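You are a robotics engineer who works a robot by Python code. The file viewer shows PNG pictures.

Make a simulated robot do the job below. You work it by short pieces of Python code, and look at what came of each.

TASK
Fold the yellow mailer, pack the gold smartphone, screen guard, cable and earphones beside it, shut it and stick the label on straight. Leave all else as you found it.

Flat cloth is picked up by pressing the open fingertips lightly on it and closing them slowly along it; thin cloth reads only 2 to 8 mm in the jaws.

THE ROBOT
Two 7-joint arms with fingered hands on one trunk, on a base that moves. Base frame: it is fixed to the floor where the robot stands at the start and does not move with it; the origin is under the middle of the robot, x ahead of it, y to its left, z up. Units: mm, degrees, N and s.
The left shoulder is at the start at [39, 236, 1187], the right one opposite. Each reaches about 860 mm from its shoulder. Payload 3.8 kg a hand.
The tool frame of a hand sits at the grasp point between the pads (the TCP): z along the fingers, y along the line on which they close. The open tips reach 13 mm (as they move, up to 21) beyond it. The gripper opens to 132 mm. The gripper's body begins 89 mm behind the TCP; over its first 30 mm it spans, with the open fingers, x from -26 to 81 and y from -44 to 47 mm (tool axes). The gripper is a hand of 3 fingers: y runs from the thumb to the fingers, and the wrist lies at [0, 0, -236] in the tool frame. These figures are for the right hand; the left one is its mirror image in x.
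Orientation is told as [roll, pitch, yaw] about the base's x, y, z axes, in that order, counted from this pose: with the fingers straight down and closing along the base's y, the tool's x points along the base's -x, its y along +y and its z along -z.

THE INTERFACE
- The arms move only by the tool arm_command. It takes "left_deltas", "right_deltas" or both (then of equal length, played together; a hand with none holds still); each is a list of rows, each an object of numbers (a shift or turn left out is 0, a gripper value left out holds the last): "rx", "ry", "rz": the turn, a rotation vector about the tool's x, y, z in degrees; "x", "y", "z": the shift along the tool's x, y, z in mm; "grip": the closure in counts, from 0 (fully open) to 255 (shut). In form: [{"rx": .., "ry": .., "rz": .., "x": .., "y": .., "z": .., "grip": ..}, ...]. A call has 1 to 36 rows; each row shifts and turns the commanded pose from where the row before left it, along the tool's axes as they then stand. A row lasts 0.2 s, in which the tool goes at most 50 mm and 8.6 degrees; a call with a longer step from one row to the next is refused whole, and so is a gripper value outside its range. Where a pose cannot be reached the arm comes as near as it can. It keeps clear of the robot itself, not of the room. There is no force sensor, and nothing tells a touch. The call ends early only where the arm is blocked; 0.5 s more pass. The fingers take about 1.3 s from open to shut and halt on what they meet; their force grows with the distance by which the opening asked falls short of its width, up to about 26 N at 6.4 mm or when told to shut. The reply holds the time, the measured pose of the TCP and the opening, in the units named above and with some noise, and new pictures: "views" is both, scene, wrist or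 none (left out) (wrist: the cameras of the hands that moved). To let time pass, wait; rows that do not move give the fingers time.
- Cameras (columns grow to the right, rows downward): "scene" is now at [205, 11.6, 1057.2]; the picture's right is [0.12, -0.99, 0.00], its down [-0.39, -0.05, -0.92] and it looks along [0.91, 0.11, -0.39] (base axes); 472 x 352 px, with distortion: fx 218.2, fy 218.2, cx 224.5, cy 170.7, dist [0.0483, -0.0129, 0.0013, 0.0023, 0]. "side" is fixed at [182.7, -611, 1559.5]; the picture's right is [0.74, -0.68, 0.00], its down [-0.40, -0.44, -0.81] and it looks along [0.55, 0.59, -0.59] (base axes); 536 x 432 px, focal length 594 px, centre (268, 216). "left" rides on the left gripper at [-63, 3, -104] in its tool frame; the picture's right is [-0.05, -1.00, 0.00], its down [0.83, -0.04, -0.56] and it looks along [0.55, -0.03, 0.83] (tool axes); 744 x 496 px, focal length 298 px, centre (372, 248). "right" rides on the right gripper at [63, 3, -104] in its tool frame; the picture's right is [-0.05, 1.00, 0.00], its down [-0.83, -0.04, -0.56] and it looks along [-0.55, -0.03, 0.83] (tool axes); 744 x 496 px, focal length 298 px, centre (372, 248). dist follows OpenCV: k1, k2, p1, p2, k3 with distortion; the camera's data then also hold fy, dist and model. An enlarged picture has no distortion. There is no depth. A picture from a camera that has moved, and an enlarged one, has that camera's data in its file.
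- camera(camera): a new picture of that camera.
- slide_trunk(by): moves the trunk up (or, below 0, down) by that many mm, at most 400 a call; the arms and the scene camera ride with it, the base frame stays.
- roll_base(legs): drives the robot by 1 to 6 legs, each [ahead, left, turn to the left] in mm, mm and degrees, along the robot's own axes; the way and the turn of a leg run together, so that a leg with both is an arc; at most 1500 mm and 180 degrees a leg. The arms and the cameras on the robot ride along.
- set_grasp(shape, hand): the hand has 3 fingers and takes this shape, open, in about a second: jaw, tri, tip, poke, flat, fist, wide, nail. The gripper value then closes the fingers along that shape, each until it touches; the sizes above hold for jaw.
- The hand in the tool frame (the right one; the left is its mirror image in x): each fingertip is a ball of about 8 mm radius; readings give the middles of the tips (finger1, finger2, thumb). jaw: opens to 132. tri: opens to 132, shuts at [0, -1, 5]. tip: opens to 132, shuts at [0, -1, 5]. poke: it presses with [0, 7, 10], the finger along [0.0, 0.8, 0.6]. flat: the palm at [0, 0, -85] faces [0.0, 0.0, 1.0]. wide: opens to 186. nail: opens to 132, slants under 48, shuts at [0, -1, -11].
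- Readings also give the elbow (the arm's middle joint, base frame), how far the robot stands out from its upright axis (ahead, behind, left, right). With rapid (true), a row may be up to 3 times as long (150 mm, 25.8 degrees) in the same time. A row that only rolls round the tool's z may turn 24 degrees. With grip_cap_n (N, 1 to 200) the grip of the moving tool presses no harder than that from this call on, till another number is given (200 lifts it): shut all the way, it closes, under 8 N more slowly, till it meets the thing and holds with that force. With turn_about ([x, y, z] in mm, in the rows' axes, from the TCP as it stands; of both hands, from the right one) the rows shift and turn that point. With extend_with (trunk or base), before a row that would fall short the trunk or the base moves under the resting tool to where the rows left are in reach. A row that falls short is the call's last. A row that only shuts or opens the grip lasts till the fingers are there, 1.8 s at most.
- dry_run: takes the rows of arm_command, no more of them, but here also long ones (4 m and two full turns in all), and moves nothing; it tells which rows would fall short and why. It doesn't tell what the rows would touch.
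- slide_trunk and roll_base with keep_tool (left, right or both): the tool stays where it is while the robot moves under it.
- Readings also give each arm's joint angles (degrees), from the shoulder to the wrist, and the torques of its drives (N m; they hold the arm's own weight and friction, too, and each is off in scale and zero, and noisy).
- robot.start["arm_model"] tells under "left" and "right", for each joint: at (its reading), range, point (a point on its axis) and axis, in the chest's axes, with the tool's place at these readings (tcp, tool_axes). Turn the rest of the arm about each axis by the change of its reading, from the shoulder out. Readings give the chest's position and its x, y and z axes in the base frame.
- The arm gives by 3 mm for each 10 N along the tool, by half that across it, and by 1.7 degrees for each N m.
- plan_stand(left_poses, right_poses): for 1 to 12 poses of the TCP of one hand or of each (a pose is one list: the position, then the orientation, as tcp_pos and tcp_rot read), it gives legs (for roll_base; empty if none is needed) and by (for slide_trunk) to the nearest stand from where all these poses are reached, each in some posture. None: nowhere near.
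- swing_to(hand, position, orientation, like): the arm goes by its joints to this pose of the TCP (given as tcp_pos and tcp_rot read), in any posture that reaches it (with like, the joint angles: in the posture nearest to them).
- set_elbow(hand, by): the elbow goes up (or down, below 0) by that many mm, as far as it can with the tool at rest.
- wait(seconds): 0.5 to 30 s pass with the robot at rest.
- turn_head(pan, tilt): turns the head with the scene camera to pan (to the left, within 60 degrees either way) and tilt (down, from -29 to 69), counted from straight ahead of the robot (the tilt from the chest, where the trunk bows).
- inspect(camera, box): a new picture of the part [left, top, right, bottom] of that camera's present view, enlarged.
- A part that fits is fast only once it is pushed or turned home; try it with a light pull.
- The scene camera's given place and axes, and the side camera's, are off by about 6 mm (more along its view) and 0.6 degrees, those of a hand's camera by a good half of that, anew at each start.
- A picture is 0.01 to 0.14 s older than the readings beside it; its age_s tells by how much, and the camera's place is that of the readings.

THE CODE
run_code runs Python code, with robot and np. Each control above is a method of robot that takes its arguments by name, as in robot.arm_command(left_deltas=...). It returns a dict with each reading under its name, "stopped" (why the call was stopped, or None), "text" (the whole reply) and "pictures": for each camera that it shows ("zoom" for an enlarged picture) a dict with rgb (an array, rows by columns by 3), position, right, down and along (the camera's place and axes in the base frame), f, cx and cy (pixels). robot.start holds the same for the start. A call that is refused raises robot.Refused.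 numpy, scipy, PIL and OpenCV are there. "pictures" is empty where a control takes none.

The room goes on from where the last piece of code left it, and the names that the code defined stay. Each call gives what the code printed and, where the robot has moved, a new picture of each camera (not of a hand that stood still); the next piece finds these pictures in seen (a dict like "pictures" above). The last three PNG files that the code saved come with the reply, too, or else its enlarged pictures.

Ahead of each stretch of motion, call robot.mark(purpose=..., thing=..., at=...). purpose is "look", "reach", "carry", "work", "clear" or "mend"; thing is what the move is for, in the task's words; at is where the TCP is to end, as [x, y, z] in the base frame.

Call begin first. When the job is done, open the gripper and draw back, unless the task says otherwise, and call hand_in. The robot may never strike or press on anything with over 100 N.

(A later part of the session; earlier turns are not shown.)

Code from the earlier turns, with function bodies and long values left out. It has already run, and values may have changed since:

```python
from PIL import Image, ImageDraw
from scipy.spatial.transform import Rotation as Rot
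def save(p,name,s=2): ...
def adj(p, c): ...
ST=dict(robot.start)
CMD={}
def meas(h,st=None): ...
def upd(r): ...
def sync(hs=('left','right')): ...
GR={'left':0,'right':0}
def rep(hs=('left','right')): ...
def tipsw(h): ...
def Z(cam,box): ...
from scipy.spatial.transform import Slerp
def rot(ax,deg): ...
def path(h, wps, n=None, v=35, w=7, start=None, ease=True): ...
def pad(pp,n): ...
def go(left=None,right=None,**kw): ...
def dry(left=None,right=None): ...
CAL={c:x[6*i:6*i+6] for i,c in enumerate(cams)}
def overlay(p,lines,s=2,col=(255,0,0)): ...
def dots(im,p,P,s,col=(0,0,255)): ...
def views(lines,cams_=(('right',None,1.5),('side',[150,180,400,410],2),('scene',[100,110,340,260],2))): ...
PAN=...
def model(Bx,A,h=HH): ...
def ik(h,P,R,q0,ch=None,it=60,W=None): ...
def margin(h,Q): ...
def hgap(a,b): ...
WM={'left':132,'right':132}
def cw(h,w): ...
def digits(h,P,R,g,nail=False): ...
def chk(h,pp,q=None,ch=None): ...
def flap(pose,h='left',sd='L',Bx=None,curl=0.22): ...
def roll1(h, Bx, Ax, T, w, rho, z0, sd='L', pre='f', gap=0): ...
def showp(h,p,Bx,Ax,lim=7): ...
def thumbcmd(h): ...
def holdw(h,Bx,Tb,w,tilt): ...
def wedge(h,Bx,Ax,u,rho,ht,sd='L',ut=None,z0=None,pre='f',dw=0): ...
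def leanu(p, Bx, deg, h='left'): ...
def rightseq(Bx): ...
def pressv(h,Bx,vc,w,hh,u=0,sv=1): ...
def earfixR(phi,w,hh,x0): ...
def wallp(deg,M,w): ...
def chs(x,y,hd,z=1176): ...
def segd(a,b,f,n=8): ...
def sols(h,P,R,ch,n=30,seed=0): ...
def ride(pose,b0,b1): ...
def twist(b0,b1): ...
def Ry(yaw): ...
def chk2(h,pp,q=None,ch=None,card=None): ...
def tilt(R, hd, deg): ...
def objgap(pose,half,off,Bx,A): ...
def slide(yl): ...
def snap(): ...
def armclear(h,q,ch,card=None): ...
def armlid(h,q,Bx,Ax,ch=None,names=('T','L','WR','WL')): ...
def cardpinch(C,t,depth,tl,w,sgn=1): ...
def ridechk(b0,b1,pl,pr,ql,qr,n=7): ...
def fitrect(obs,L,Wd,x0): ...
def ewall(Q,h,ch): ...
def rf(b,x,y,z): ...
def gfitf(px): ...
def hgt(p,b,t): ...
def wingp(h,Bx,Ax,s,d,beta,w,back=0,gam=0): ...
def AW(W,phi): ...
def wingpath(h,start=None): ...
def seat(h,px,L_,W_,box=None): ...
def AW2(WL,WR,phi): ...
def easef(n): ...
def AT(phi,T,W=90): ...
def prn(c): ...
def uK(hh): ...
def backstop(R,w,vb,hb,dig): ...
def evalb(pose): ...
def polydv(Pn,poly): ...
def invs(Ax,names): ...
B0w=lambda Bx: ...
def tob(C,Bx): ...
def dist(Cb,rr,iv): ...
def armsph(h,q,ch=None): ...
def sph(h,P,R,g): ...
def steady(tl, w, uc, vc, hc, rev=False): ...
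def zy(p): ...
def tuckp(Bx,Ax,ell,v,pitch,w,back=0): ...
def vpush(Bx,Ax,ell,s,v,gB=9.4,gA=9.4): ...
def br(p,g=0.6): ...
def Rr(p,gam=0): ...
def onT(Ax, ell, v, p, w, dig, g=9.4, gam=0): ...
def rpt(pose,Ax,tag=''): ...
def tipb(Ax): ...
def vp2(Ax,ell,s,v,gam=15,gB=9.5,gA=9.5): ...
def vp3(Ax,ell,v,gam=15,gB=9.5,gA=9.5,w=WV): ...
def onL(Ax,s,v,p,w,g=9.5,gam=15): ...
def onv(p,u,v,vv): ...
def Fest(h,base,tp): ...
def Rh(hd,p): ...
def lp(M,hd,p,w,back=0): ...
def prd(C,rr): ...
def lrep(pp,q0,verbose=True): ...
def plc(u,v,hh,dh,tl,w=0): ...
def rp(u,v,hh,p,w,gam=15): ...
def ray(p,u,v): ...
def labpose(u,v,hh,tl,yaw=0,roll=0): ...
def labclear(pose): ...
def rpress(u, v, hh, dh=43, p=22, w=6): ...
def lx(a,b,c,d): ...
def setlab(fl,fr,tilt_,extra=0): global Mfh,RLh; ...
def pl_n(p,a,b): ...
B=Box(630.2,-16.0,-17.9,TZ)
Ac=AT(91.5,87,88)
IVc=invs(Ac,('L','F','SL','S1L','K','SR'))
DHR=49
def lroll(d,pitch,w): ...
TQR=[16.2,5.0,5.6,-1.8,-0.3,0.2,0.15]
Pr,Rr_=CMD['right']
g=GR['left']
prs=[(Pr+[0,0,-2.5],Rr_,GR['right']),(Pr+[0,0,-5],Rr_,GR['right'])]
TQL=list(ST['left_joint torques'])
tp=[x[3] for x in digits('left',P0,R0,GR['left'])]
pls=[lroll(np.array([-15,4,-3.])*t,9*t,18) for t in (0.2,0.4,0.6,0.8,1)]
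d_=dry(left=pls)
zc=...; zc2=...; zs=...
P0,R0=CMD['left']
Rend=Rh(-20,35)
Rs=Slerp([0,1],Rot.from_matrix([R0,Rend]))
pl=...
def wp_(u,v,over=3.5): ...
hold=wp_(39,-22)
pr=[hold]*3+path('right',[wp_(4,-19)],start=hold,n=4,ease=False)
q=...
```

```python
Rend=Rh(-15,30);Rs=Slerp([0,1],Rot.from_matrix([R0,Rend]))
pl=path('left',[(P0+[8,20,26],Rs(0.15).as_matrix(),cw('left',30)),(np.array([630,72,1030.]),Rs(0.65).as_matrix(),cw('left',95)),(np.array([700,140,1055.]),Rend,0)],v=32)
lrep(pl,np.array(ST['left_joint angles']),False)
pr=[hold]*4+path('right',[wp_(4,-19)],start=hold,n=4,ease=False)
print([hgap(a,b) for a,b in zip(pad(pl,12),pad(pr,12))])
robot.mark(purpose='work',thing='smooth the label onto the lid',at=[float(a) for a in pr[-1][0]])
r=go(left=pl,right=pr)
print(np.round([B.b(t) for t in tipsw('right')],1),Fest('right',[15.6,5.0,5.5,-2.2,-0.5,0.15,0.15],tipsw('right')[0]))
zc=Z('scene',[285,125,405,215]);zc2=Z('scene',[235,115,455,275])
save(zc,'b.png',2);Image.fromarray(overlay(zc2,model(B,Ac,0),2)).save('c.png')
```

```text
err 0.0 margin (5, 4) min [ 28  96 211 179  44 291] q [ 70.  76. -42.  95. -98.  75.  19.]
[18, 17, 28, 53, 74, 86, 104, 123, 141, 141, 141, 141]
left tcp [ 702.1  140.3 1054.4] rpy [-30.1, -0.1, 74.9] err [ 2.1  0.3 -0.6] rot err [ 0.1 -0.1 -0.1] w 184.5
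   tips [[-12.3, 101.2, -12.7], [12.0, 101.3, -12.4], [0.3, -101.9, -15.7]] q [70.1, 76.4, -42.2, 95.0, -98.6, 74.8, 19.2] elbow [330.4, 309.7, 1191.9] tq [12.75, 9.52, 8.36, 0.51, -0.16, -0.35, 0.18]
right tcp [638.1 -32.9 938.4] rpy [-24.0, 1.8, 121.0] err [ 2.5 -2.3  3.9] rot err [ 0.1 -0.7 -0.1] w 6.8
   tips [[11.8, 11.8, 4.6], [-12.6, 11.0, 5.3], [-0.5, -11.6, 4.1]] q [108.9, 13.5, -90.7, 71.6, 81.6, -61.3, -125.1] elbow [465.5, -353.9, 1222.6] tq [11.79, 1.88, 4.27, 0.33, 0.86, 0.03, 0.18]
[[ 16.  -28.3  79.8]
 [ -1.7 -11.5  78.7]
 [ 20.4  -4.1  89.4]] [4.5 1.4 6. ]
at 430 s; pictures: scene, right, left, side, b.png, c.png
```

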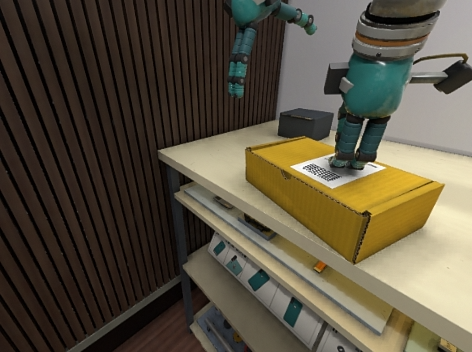

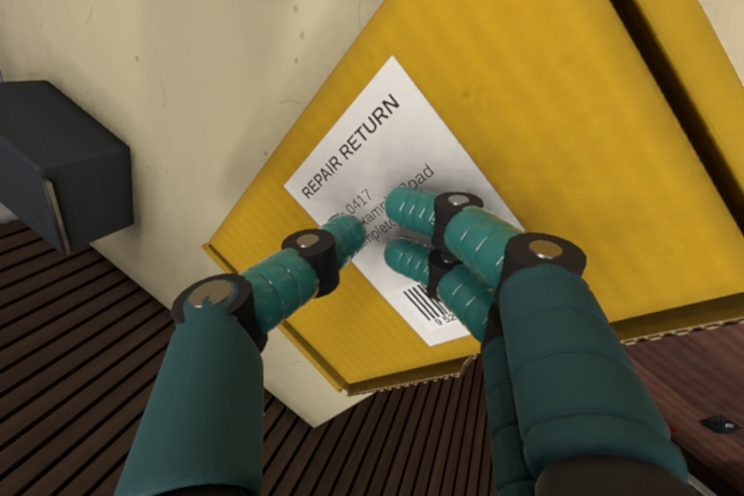

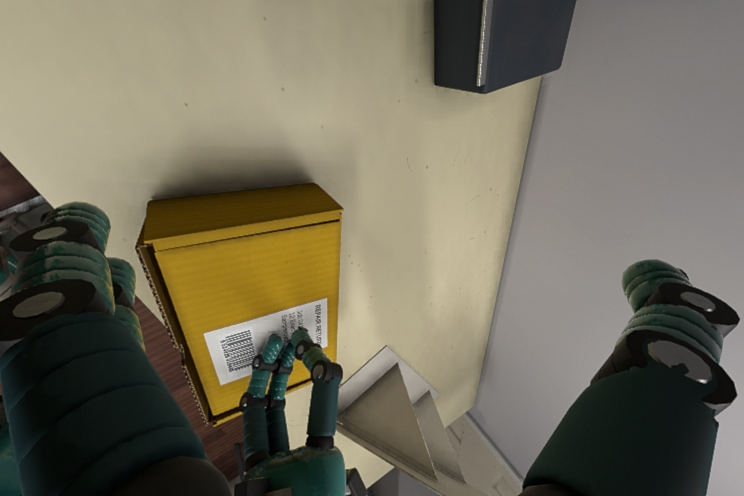

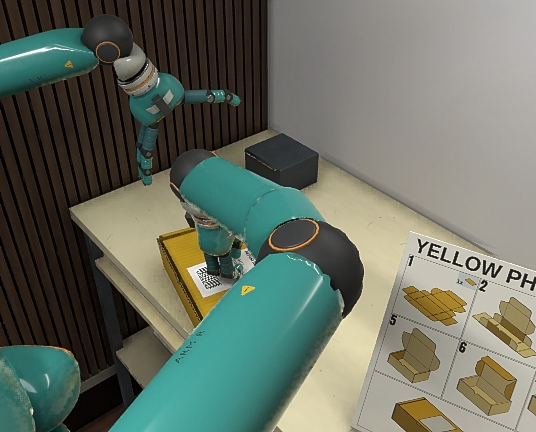

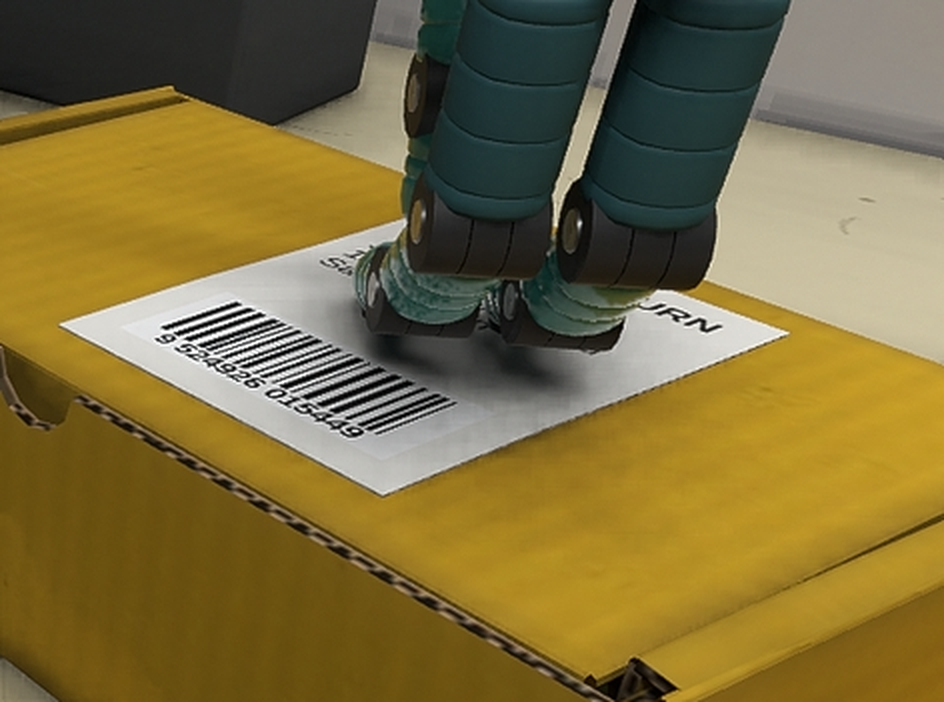

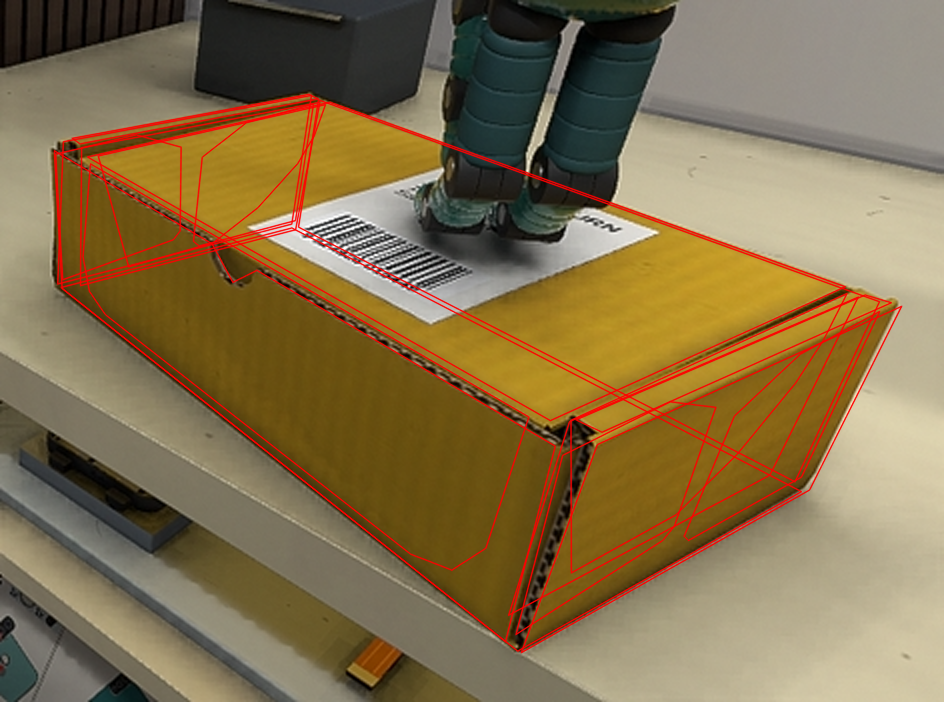

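```python
pr=path('right',[wp_(-34,-21,3),wp_(-40,-32,3),wp_(-33,-43,3),wp_(10,-43,3),wp_(42,-43,3)],v=14)
print(len(pr))
robot.mark(purpose='work',thing='smooth the label onto the lid',at=[float(a) for a in pr[-1][0]])
r=go(right=pr)
print(np.round([B.b(t) for t in tipsw('right')],1),Fest('right',[16.2,5.0,5.6,-1.8,-0.3,0.2,0.15],tipsw('right')[0]))
zc2=Z('scene',[235,115,455,275]);Image.fromarray(overlay(zc2,model(B,Ac,0),2)).save('c.png')
```

```text
12
right tcp [664.1 -63.7 938.8] rpy [-23.7, 1.5, 121.1] err [-0.3  1.4  2.5] rot err [ 0.2 -0.3  0. ] w 7.6
   tips [[11.6, 12.4, 6.5], [-11.7, 12.9, 4.4], [-0.5, -11.6, 4.1]] q [107.1, 18.0, -90.2, 71.8, 82.6, -60.5, -130.3] elbow [471.3, -380.5, 1222.4] tq [13.09, 5.36, 3.34, -2.16, -0.56, -0.2, 0.17]
[[ 50.2 -49.4  78.2]
 [ 31.7 -35.   79.3]
 [ 54.6 -25.4  89.7]] [-2.6  0.2  6.1]
at 433 s; pictures: scene, right, side, c.png
```

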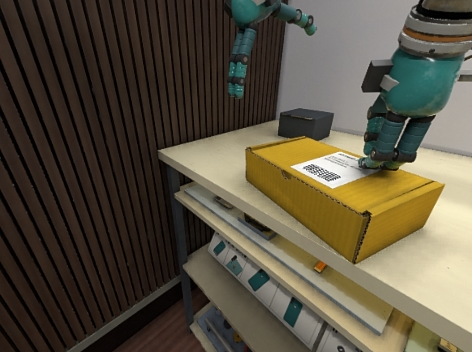

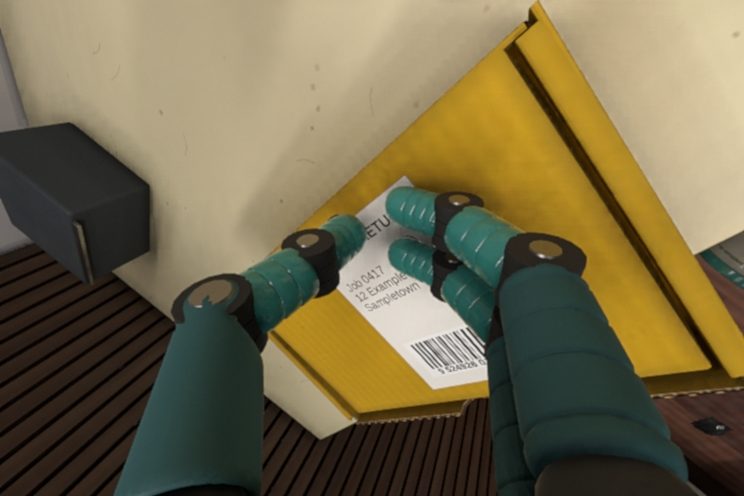

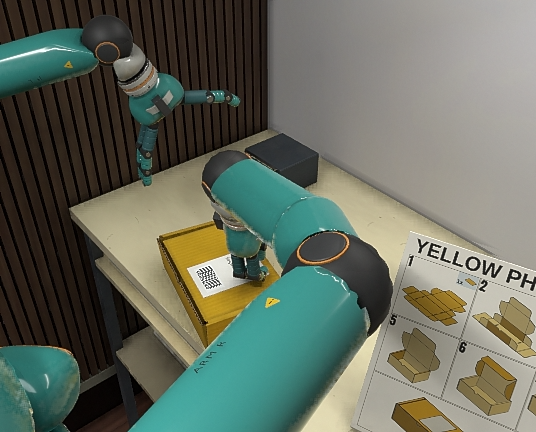

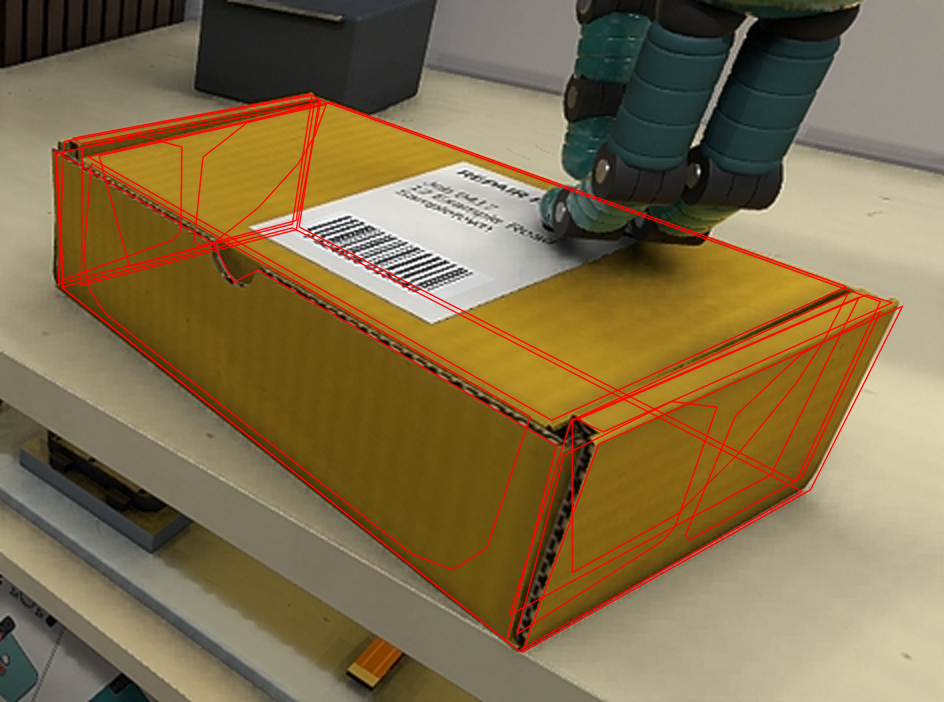

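```python
pp=path('right',[wp_(47,-30,3),wp_(46,-2,3),wp_(36,6,3),wp_(-38,6,3)],v=14)
chk2('right',pp)
robot.mark(purpose='work',thing='label',at=[float(x) for x in pp[-1][0]])
r=go(right=pp)
print(tob(tipsw('right'),B))
o=views(model(B,Ac,0))
```

```text
right n 11 err 0.0 margin (29, 2) arm-card [169, 170, 174, 178, 184, 189, 194, 198, 199, 199, 199] q [ 110.    7.  -90.   70.   82.  -63. -121.] elbow [ 455. -320. 1222.]
right tcp [605.3   5.  935.1] rpy [-24.0, 1.7, 121.0] err [ 2.  -1.1  1.6] rot err [ 0.2 -0.7 -0.1] w 7.0
   tips [[11.2, 11.0, 4.8], [-12.1, 10.0, 5.6], [-0.5, -11.6, 4.1]] q [111.2, 8.0, -91.1, 70.6, 81.6, -61.9, -120.1] elbow [453.5, -319.2, 1223.5] tq [12.25, 3.58, 4.16, -0.15, 0.64, -0.37, 0.19]
[[-26.8374918   -1.30317847  76.57703992]
 [-43.56610043  14.93421854  75.56185935]
 [-22.48500711  21.92007809  86.05734748]]
at 436 s; pictures: scene, right, side, a.png, b.png, c.png
```

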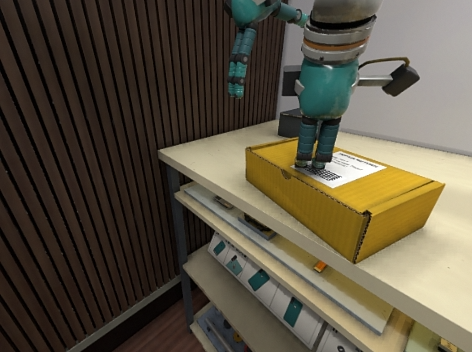

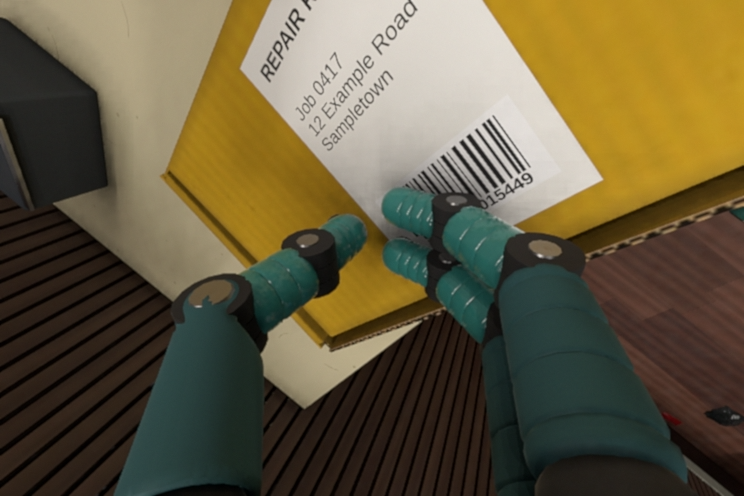

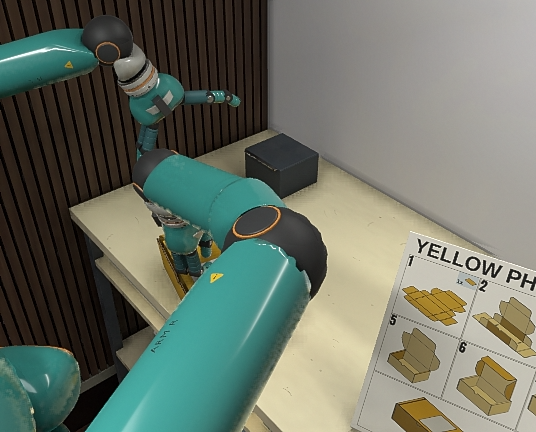

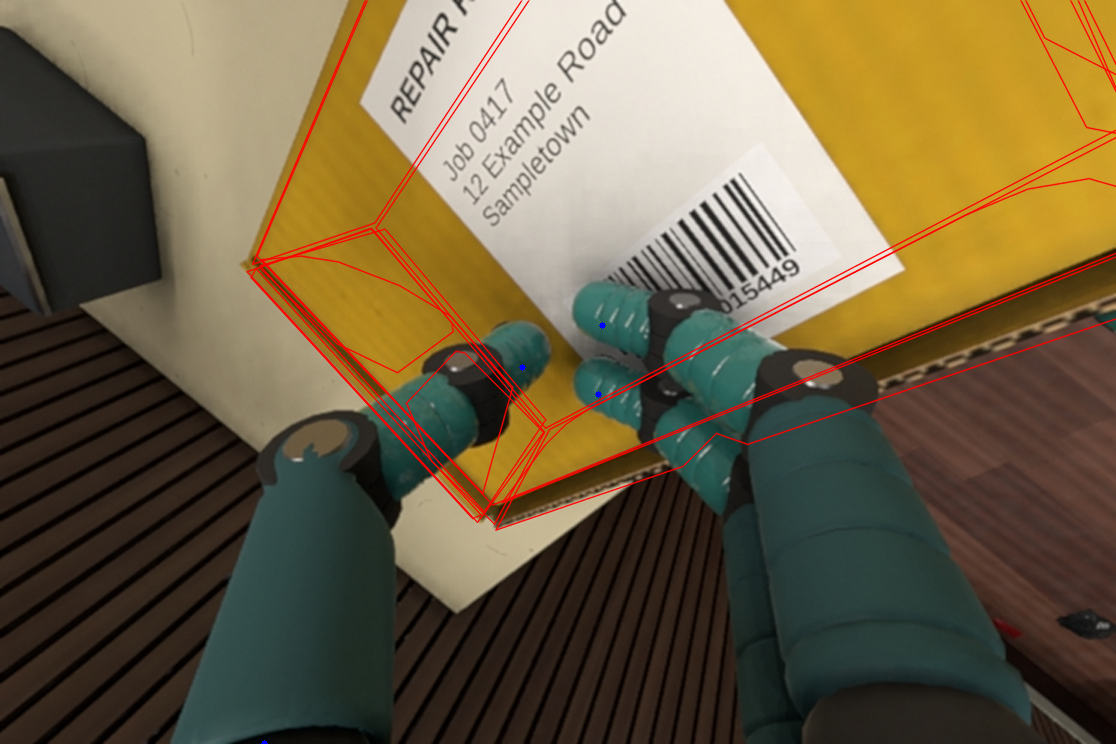

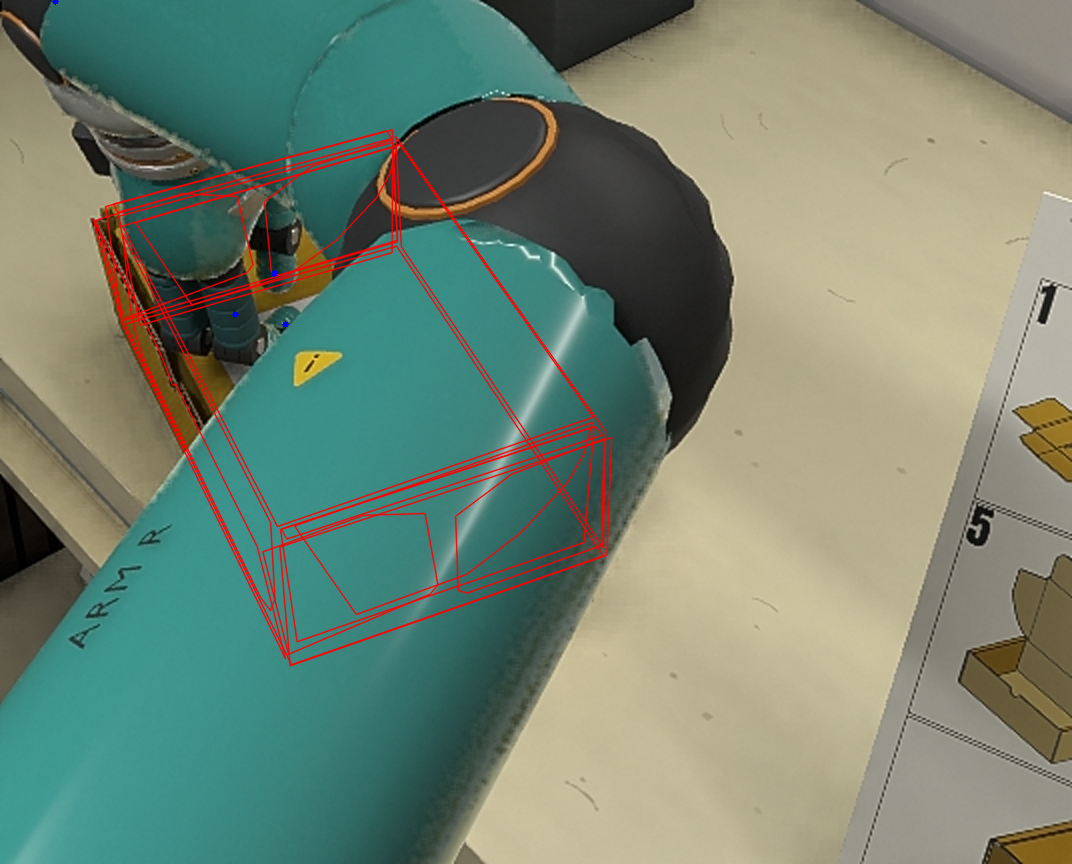

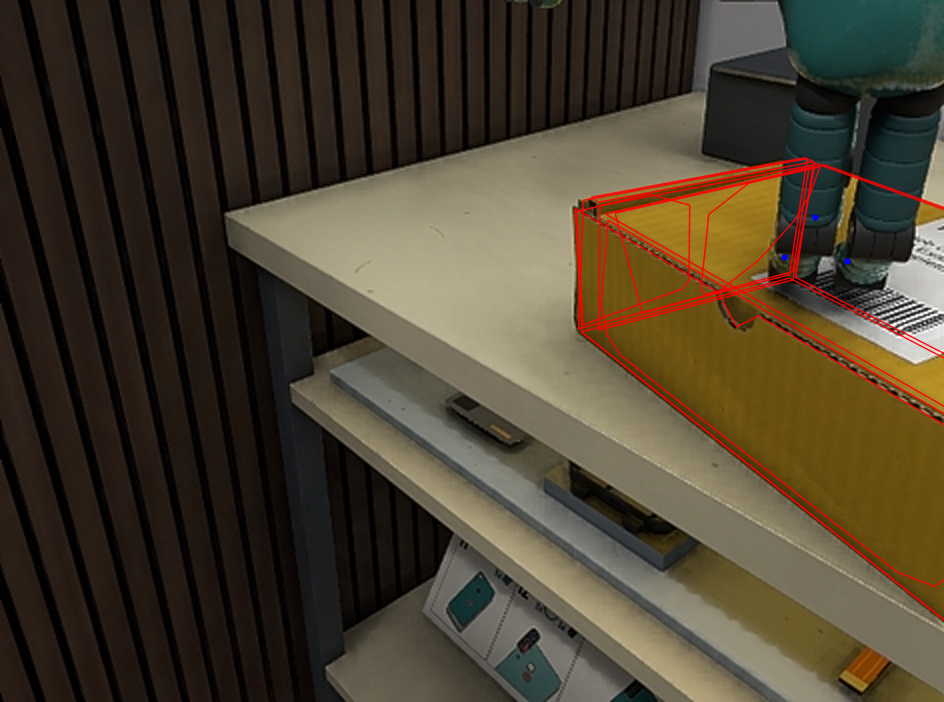

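```python
print(B.w([-77,-125,0]),B.w([-77,125,0]),B.w([75,-125,0]),B.w([75,125,0]))
print({n:pl for n,pl in PAN.items()})
print(WM)
for dh,p,w in [(49,22,7),(30,22,7),(30,30,60),(20,30,100),(30,30,120),(15,35,120),(10,30,130),(30,35,130)]:
    best=None
    for u in np.arange(-140,-70,1.0):
        P,R,g=rpress(u,-40,42,dh,p,w)
        C,rr,nm=sph('right',P,R,g);D=dist(tob(C,B),rr,IVc)
        if D.min()<0:
            i,j=np.unravel_index(D.argmin(),D.shape)
            Cb=tob(C,B)
            m=D.min(0)
            print(dh,p,w,'contact u',u,IVc[i][0],nm[j],np.round(Cb[j]),'TCP',np.round(P),'thumb min',round(min(m[k] for k in range(len(nm)) if 'th' in str(nm[k])),1) if any('th' in str(x) for x in nm) else set(map(str,nm)))
            chk2('right',path('right',[(P,R,g)]))
            break
print(nm)
```

```text
[ 518.50765368 -111.28284091  850.        ] [595.34680813 126.61576006 850.        ] [ 663.15000307 -158.00104682  850.        ] [739.98915752  79.89755415 850.        ]
{'base': [(-71, -116), (-71, 116), (71, 116), (71, -116)], 'F': [(-71, 113), (-140, 113), (-140, 11), (-130, 0), (-140, -11), (-140, -113), (-71, -113)], 'K': [(71, 113), (139.8, 113), (139.8, -113), (71, -113)], 'L': [(139.8, 104.5), (278.5, 104.5), (278.5, -104.5), (139.8, -104.5)], 'T': [(278.5, 100), (322, 100), (336, 93), (341, 80), (341, -80), (336, -93), (322, -100), (278.5, -100)], 'EKL': [(74.5, 113), (74.5, 176), (78, 180), (122, 180), (135, 155), (137.5, 113)], 'EFL': [(-74.5, 113), (-74.5, 176), (-78, 180), (-122, 180), (-135, 155), (-137.5, 113)], 'SL': [(-72, 116), (-72, 185.7), (72, 185.7), (72, 116)], 'S1L': [(-68.5, 185.7), (-68.5, 192), (68.5, 192), (68.5, 185.7)], 'S2L': [(-68.5, 192), (-65.5, 259.3), (65.5, 259.3), (68.5, 192)], 'WL': [(141, 104.5), (145, 120), (153, 133),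 (175, 152), (201, 165), (251, 165), (272, 104.5)], 'EKR': [(74.5, -113), (74.5, -176), (78, -180), (122, -180), (135, -155), (137.5, -113)], 'EFR': [(-74.5, -113), (-74.5, -176), (-78, -180), (-122, -180), (-135, -155), (-137.5, -113)], 'SR': [(-72, -116), (-72, -185.7), (72, -185.7), (72, -116)], 'S1R': [(-68.5, -185.7), (-68.5, -192), (68.5, -192), (68.5, -185.7)], 'S2R': [(-68.5, -192), (-65.5, -259.3), (65.5, -259.3), (68.5, -192)], 'WR': [(141, -104.5), (145, -120), (153, -133), (175, -152), (201, -165), (251, -165), (272, -104.5)]}
{'left': 186, 'right': 132}
49 22 7 contact u -103.0 F th dist [-87. -22.  66.] TCP [528. -18. 901.] thumb min -0.1
right n 3 err 0.0 margin (32, 2) arm-card [199, 199, 199] q [ 110.   12.  -94.   90.   75.  -61. -103.] elbow [ 463. -342. 1226.]
30 22 7 contact u -108.0 F th dist [-87. -28.  66.] TCP [524. -19. 901.] thumb min -0.1
right n 4 err 0.0 margin (30, 2) arm-card [199, 199, 199, 199] q [112.   7. -94.  86.  76. -68. -84.] elbow [ 454. -316. 1228.]
30 30 60 contact u -90.0 F f1 tip [-84. -50.  42.] TCP [563. -20. 915.] thumb min 3.6
right n 4 err 0.0 margin (31, 2) arm-card [199, 199, 199, 199] q [113.   8. -96.  86.  69. -67. -81.] elbow [ 454. -320. 1236.]
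20 30 100 contact u -88.0 F f1 tip [-84. -51.  42.] TCP [583. -25. 925.] thumb min 22.5
right n 5 err 0.0 margin (29, 2) arm-card [199, 199, 199, 199, 199] q [114.   6. -96.  80.  73. -71. -78.] elbow [ 449. -308. 1237.]
30 30 120 contact u -90.0 F f1 tip [-84. -50.  42.] TCP [588. -14. 930.] thumb min 32.4
right n 5 err 0.0 margin (31, 2) arm-card [199, 199, 199, 199, 199] q [114.   8. -95.  81.  72. -66. -87.] elbow [ 454. -319. 1238.]
15 35 120 contact u -87.0 F f1 tip [-84. -52.  42.] TCP [589. -30. 935.] thumb min 42.2
right n 6 err 0.0 margin (27, 2) arm-card [199, 199, 199, 199, 199, 199] q [116.   5. -97.  80.  70. -74. -70.] elbow [ 444. -299. 1243.]
10 30 130 contact u -86.0 F f1 tip [-84. -52.  42.] TCP [597. -36. 933.] thumb min 36.7
right n 7 err 0.0 margin (27, 2) arm-card [199, 199, 199, 199, 199, 199, 199] q [115.   5. -96.  74.  76. -75. -73.] elbow [ 445. -299. 1237.]
30 35 130 contact u -90.0 F f1 tip [-84. -50.  42.] TCP [589. -14. 938.] thumb min 48.2
right n 5 err 0.0 margin (31, 2) arm-card [199, 199, 199, 199, 199] q [115.   9. -96.  85.  66. -67. -81.] elbow [ 452. -319. 1245.]
['f1 prox', 'f1 prox', 'f1 prox', 'f1 prox', 'f1 prox', 'f1 mid', 'f1 mid', 'f1 mid', 'f1 mid', 'f1 dist', 'f1 dist', 'f1 dist', 'f1 tip', 'f2 prox', 'f2 prox', 'f2 prox', 'f2 prox', 'f2 prox', 'f2 mid', 'f2 mid', 'f2 mid', 'f2 mid', 'f2 dist', 'f2 dist', 'f2 dist', 'f2 tip', 'th prox', 'th prox', 'th prox', 'th prox', 'th prox', 'th mid', 'th mid', 'th mid', 'th mid', 'th dist', 'th dist', 'th dist', 'th tip', 'body', 'body', 'body', 'body', 'body', 'body', 'body', 'body', 'cam', 'body', 'body', 'body']
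at 436 s; pictures: none, as the robot has not moved
```

```python
wps=[rpress(-39,6,90,49,22,7),rpress(-72,-10,106,38,26,55),rpress(-106,-28,92,26,29,110),rpress(-108,-36,58,20,30,120),rpress(-99,-36,44,20,30,120)]
p1=path('right',wps,v=24,w=5)
chk2('right',p1)
for lag in (0,2,-1):
    out=[]
    for i,(P,R,g) in enumerate(p1):
        g_=p1[min(max(i-lag,0),len(p1)-1)][2]
        C,rr,nm=sph('right',P,R,g_);out.append(round(dist(tob(C,B),rr,IVc).min()))
    print(lag,out)
p2=path('right',[rpress(-52,-36,42,20,30,120)],v=9,start=p1[-1])
print(len(p1),len(p2),np.round(p1[-1][0]),np.round(p2[-1][0]))
print(min(sph('right',P,R,g)[0][:,2].min() for P,R,g in p1+p2))
r=dry(right=p1+p2)
```

```text
right n 9 err 0.0 margin (28, 2) arm-card [199, 199, 199, 199, 199, 199, 199, 199, 199] q [116.   5. -96.  78.  75. -71. -78.] elbow [ 445. -301. 1243.]
0 [13, 23, 30, 27, 22, 22, 17, 17, 10]
2 [13, 26, 37, 36, 32, 26, 12, 11, 8]
-1 [10, 19, 25, 22, 20, 23, 18, 17, 10]
9 7 [582. -18. 932.] [627. -32. 930.]
892.0
every row is in reach
right fingertips at the last pose, as now bent (base frame): [[622.0, -46.0, 919.0], [622.0, -22.0, 920.0], [640.0, -33.0, 932.0]]
at 436 s; pictures: scene, side
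```

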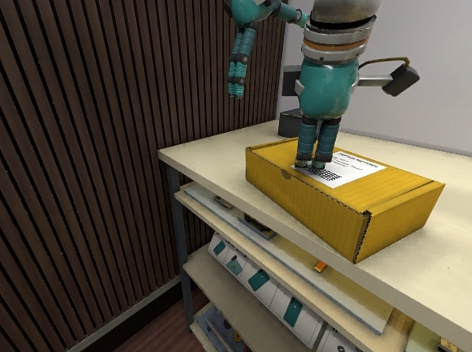

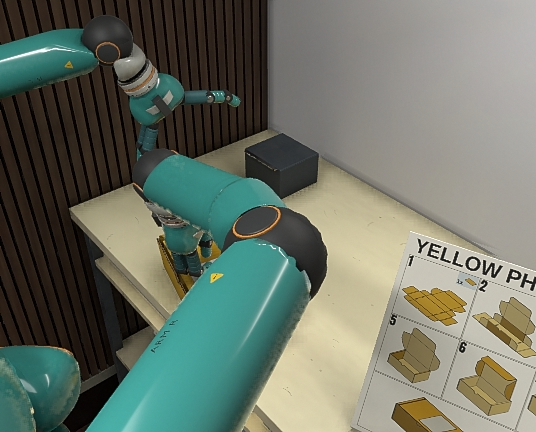

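```python
p1=path('right',wps,v=20,w=4.5)
robot.mark(purpose='reach',thing='yellow mailer',at=[float(x) for x in p1[-1][0]])
r=go(right=p1)
print(tob(tipsw('right'),B));tq0=list(ST['right_joint torques'])
o=views(model(B,Ac,0),(('right',None,1.5),('scene',[220,110,460,290],2)))
```

```text
right tcp [579.1 -16.1 950.1] rpy [-29.0, -0.2, 91.9] err [-2.9  1.6 18. ] rot err [ 0.2  1.  -0.2] w 94.3
   tips [[12.1, 36.0, 5.1], [-12.1, 68.3, 4.8], [-0.7, -69.6, 4.2]] q [115.6, 5.6, -93.5, 77.3, 76.6, -72.1, -80.7] elbow [441.9, -302.9, 1247.6] tq [-2.93, -0.91, -5.53, 0.91, 2.19, 0.32, 0.18]
[[ -71.82145364  -36.94176729   78.14418979]
 [-106.75399686  -23.74070997   62.83179253]
 [  10.39325804    6.06868535  130.17160706]]
at 440 s; pictures: scene, right, side, a.png, b.png
```

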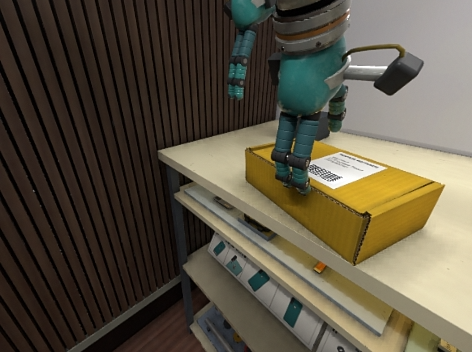

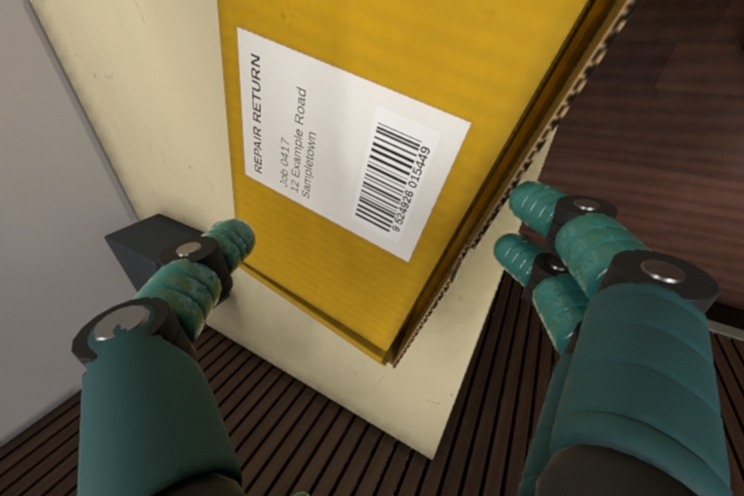

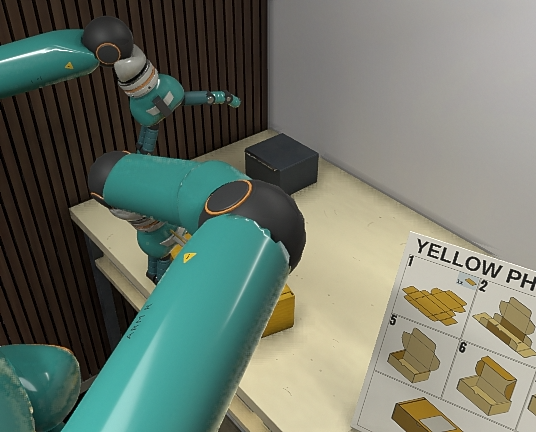

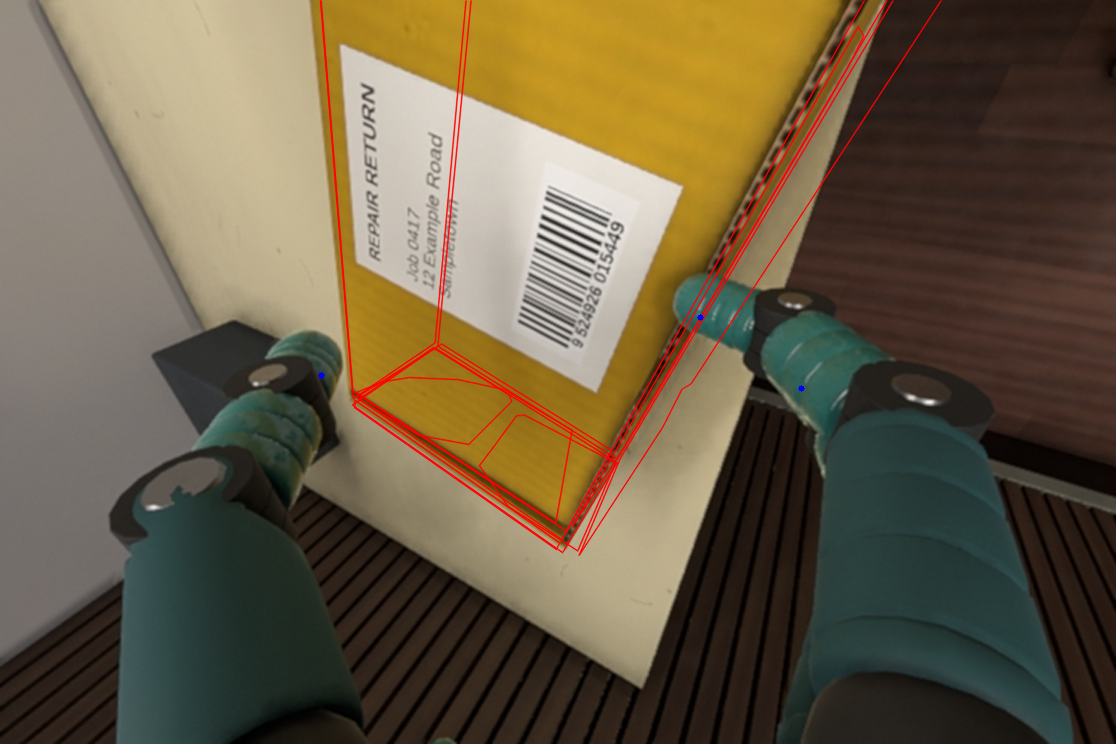

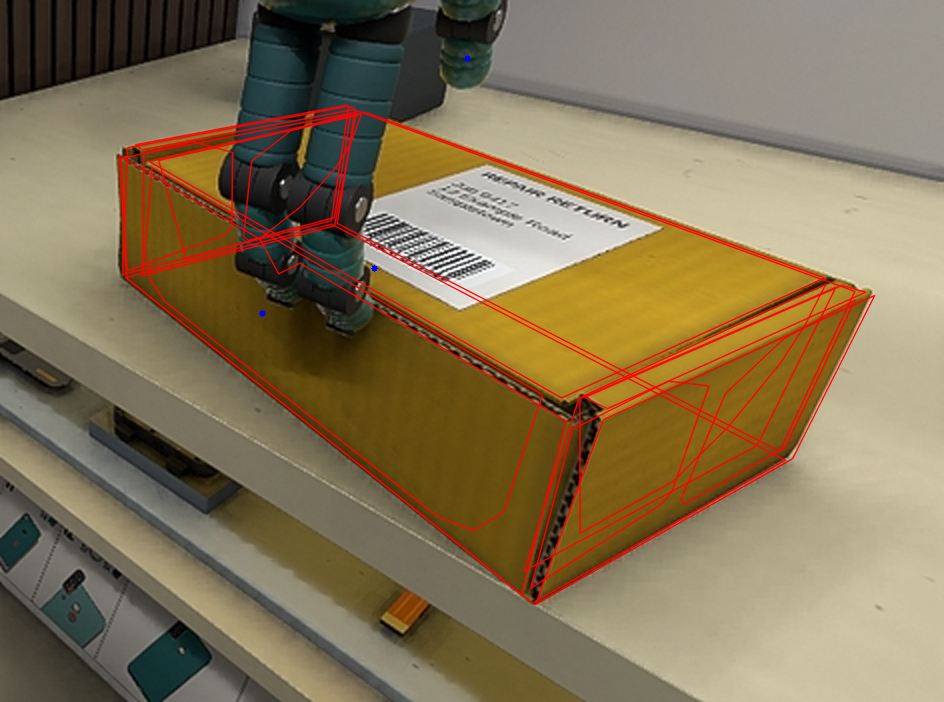

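```python
tqhit=list(ST['right_joint torques'])
r=robot.camera(camera='right');print(r['text'][:1500])
print([k for k in r.keys()])
try:
    upd(r);rep(('right',));print(tob(tipsw('right'),B))
    print(Fest('right',tqhit,tipsw('right')[0]))
except Exception as e: print(e)
p=adj(r['pictures']['right'],CAL['right'])
Image.fromarray(dots(overlay(p,model(B,Ac,0),1.5),p,tipsw('right'),1.5)).save('a.png')
save(Z('scene',[240,130,400,270]),'b.png',2)
```

```text
taken
['stopped', 'text', 'taken', 'pictures']
right tcp [579.1 -16.1 950.1] rpy [-29.0, -0.2, 91.9] err [-2.9  1.6 18. ] rot err [ 0.2  1.  -0.2] w 94.3
   tips [[12.1, 36.0, 5.1], [-12.1, 68.3, 4.8], [-0.7, -69.6, 4.2]] q [115.6, 5.6, -93.5, 77.3, 76.6, -72.1, -80.7] elbow [441.9, -302.9, 1247.6] tq [-2.93, -0.91, -5.53, 0.91, 2.19, 0.32, 0.18]
[[ -71.82145364  -36.94176729   78.14418979]
 [-106.75399686  -23.74070997   62.83179253]
 [  10.39325804    6.06868535  130.17160706]]
[0. 0. 0.]
at 440 s; pictures: a.png, b.png
```

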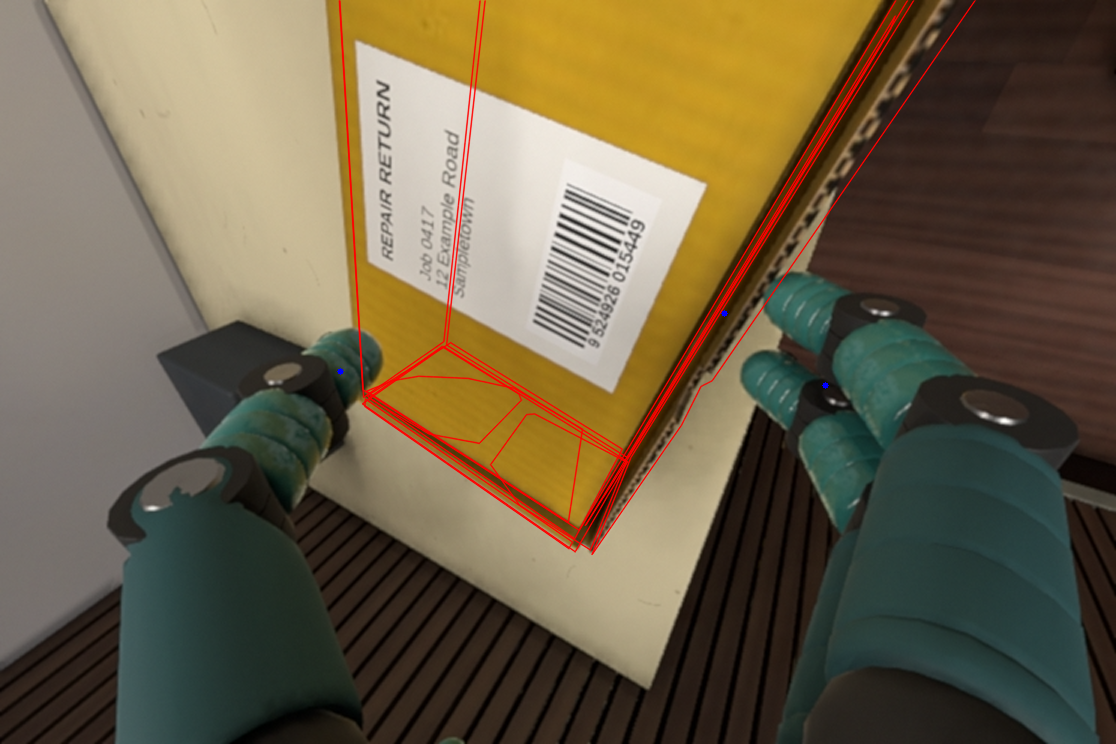

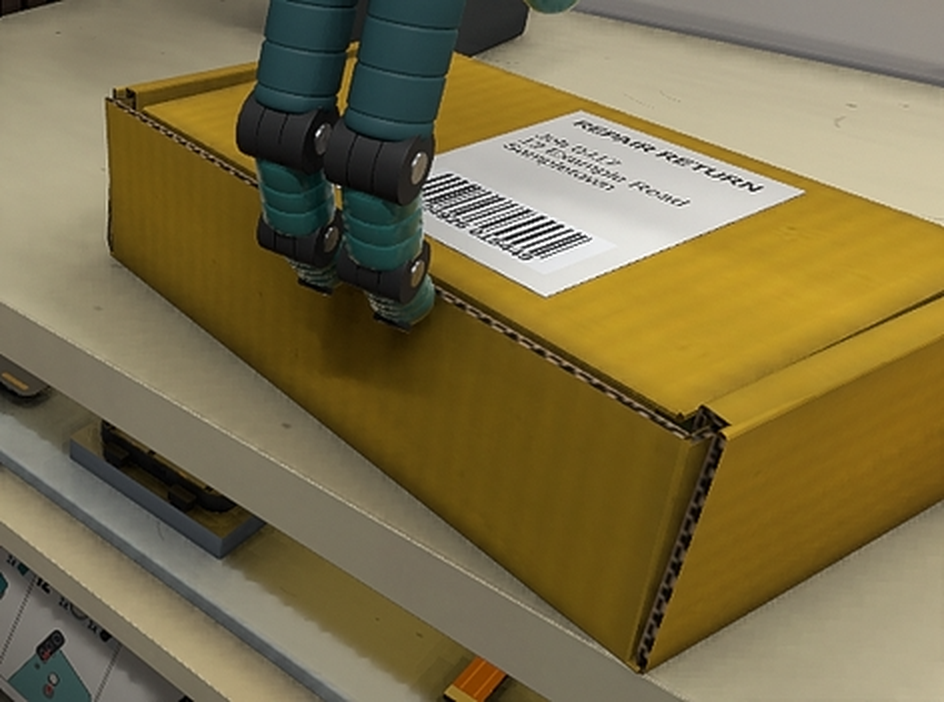

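```python
r=upd(robot.wait(seconds=0.5));rep(('right',));print(tob(tipsw('right'),B),GR)
print(Fest('right',tqhit,tipsw('right')[0]))
o=views(model(B,Ac,0),(('right',None,1.5),('scene',[220,110,460,290],2)))
```

```text
right tcp [584.3 -17.  952.2] rpy [-29.0, -0.3, 91.9] err [ 2.3  0.7 20.1] rot err [ 0.3  1.  -0.2] w 101.0
   tips [[12.0, 58.8, 5.1], [-11.5, 59.1, 5.0], [-0.1, -58.8, 4.2]] q [116.0, 6.0, -93.1, 77.1, 76.7, -72.3, -81.2] elbow [444.6, -302.4, 1249.0] tq [14.1, 6.13, 5.96, -2.83, -0.52, -0.19, 0.07]
[[-85.42542004 -42.77021866  69.17025417]
 [-93.67824354 -20.76484043  69.2353192 ]
 [  6.94244328   3.02271361 127.03358609]] {'left': 0.0, 'right': 23.18181818181819}
[  2.8  -1.8 -41.4]
at 440 s; pictures: scene, right, side, a.png, b.png
```

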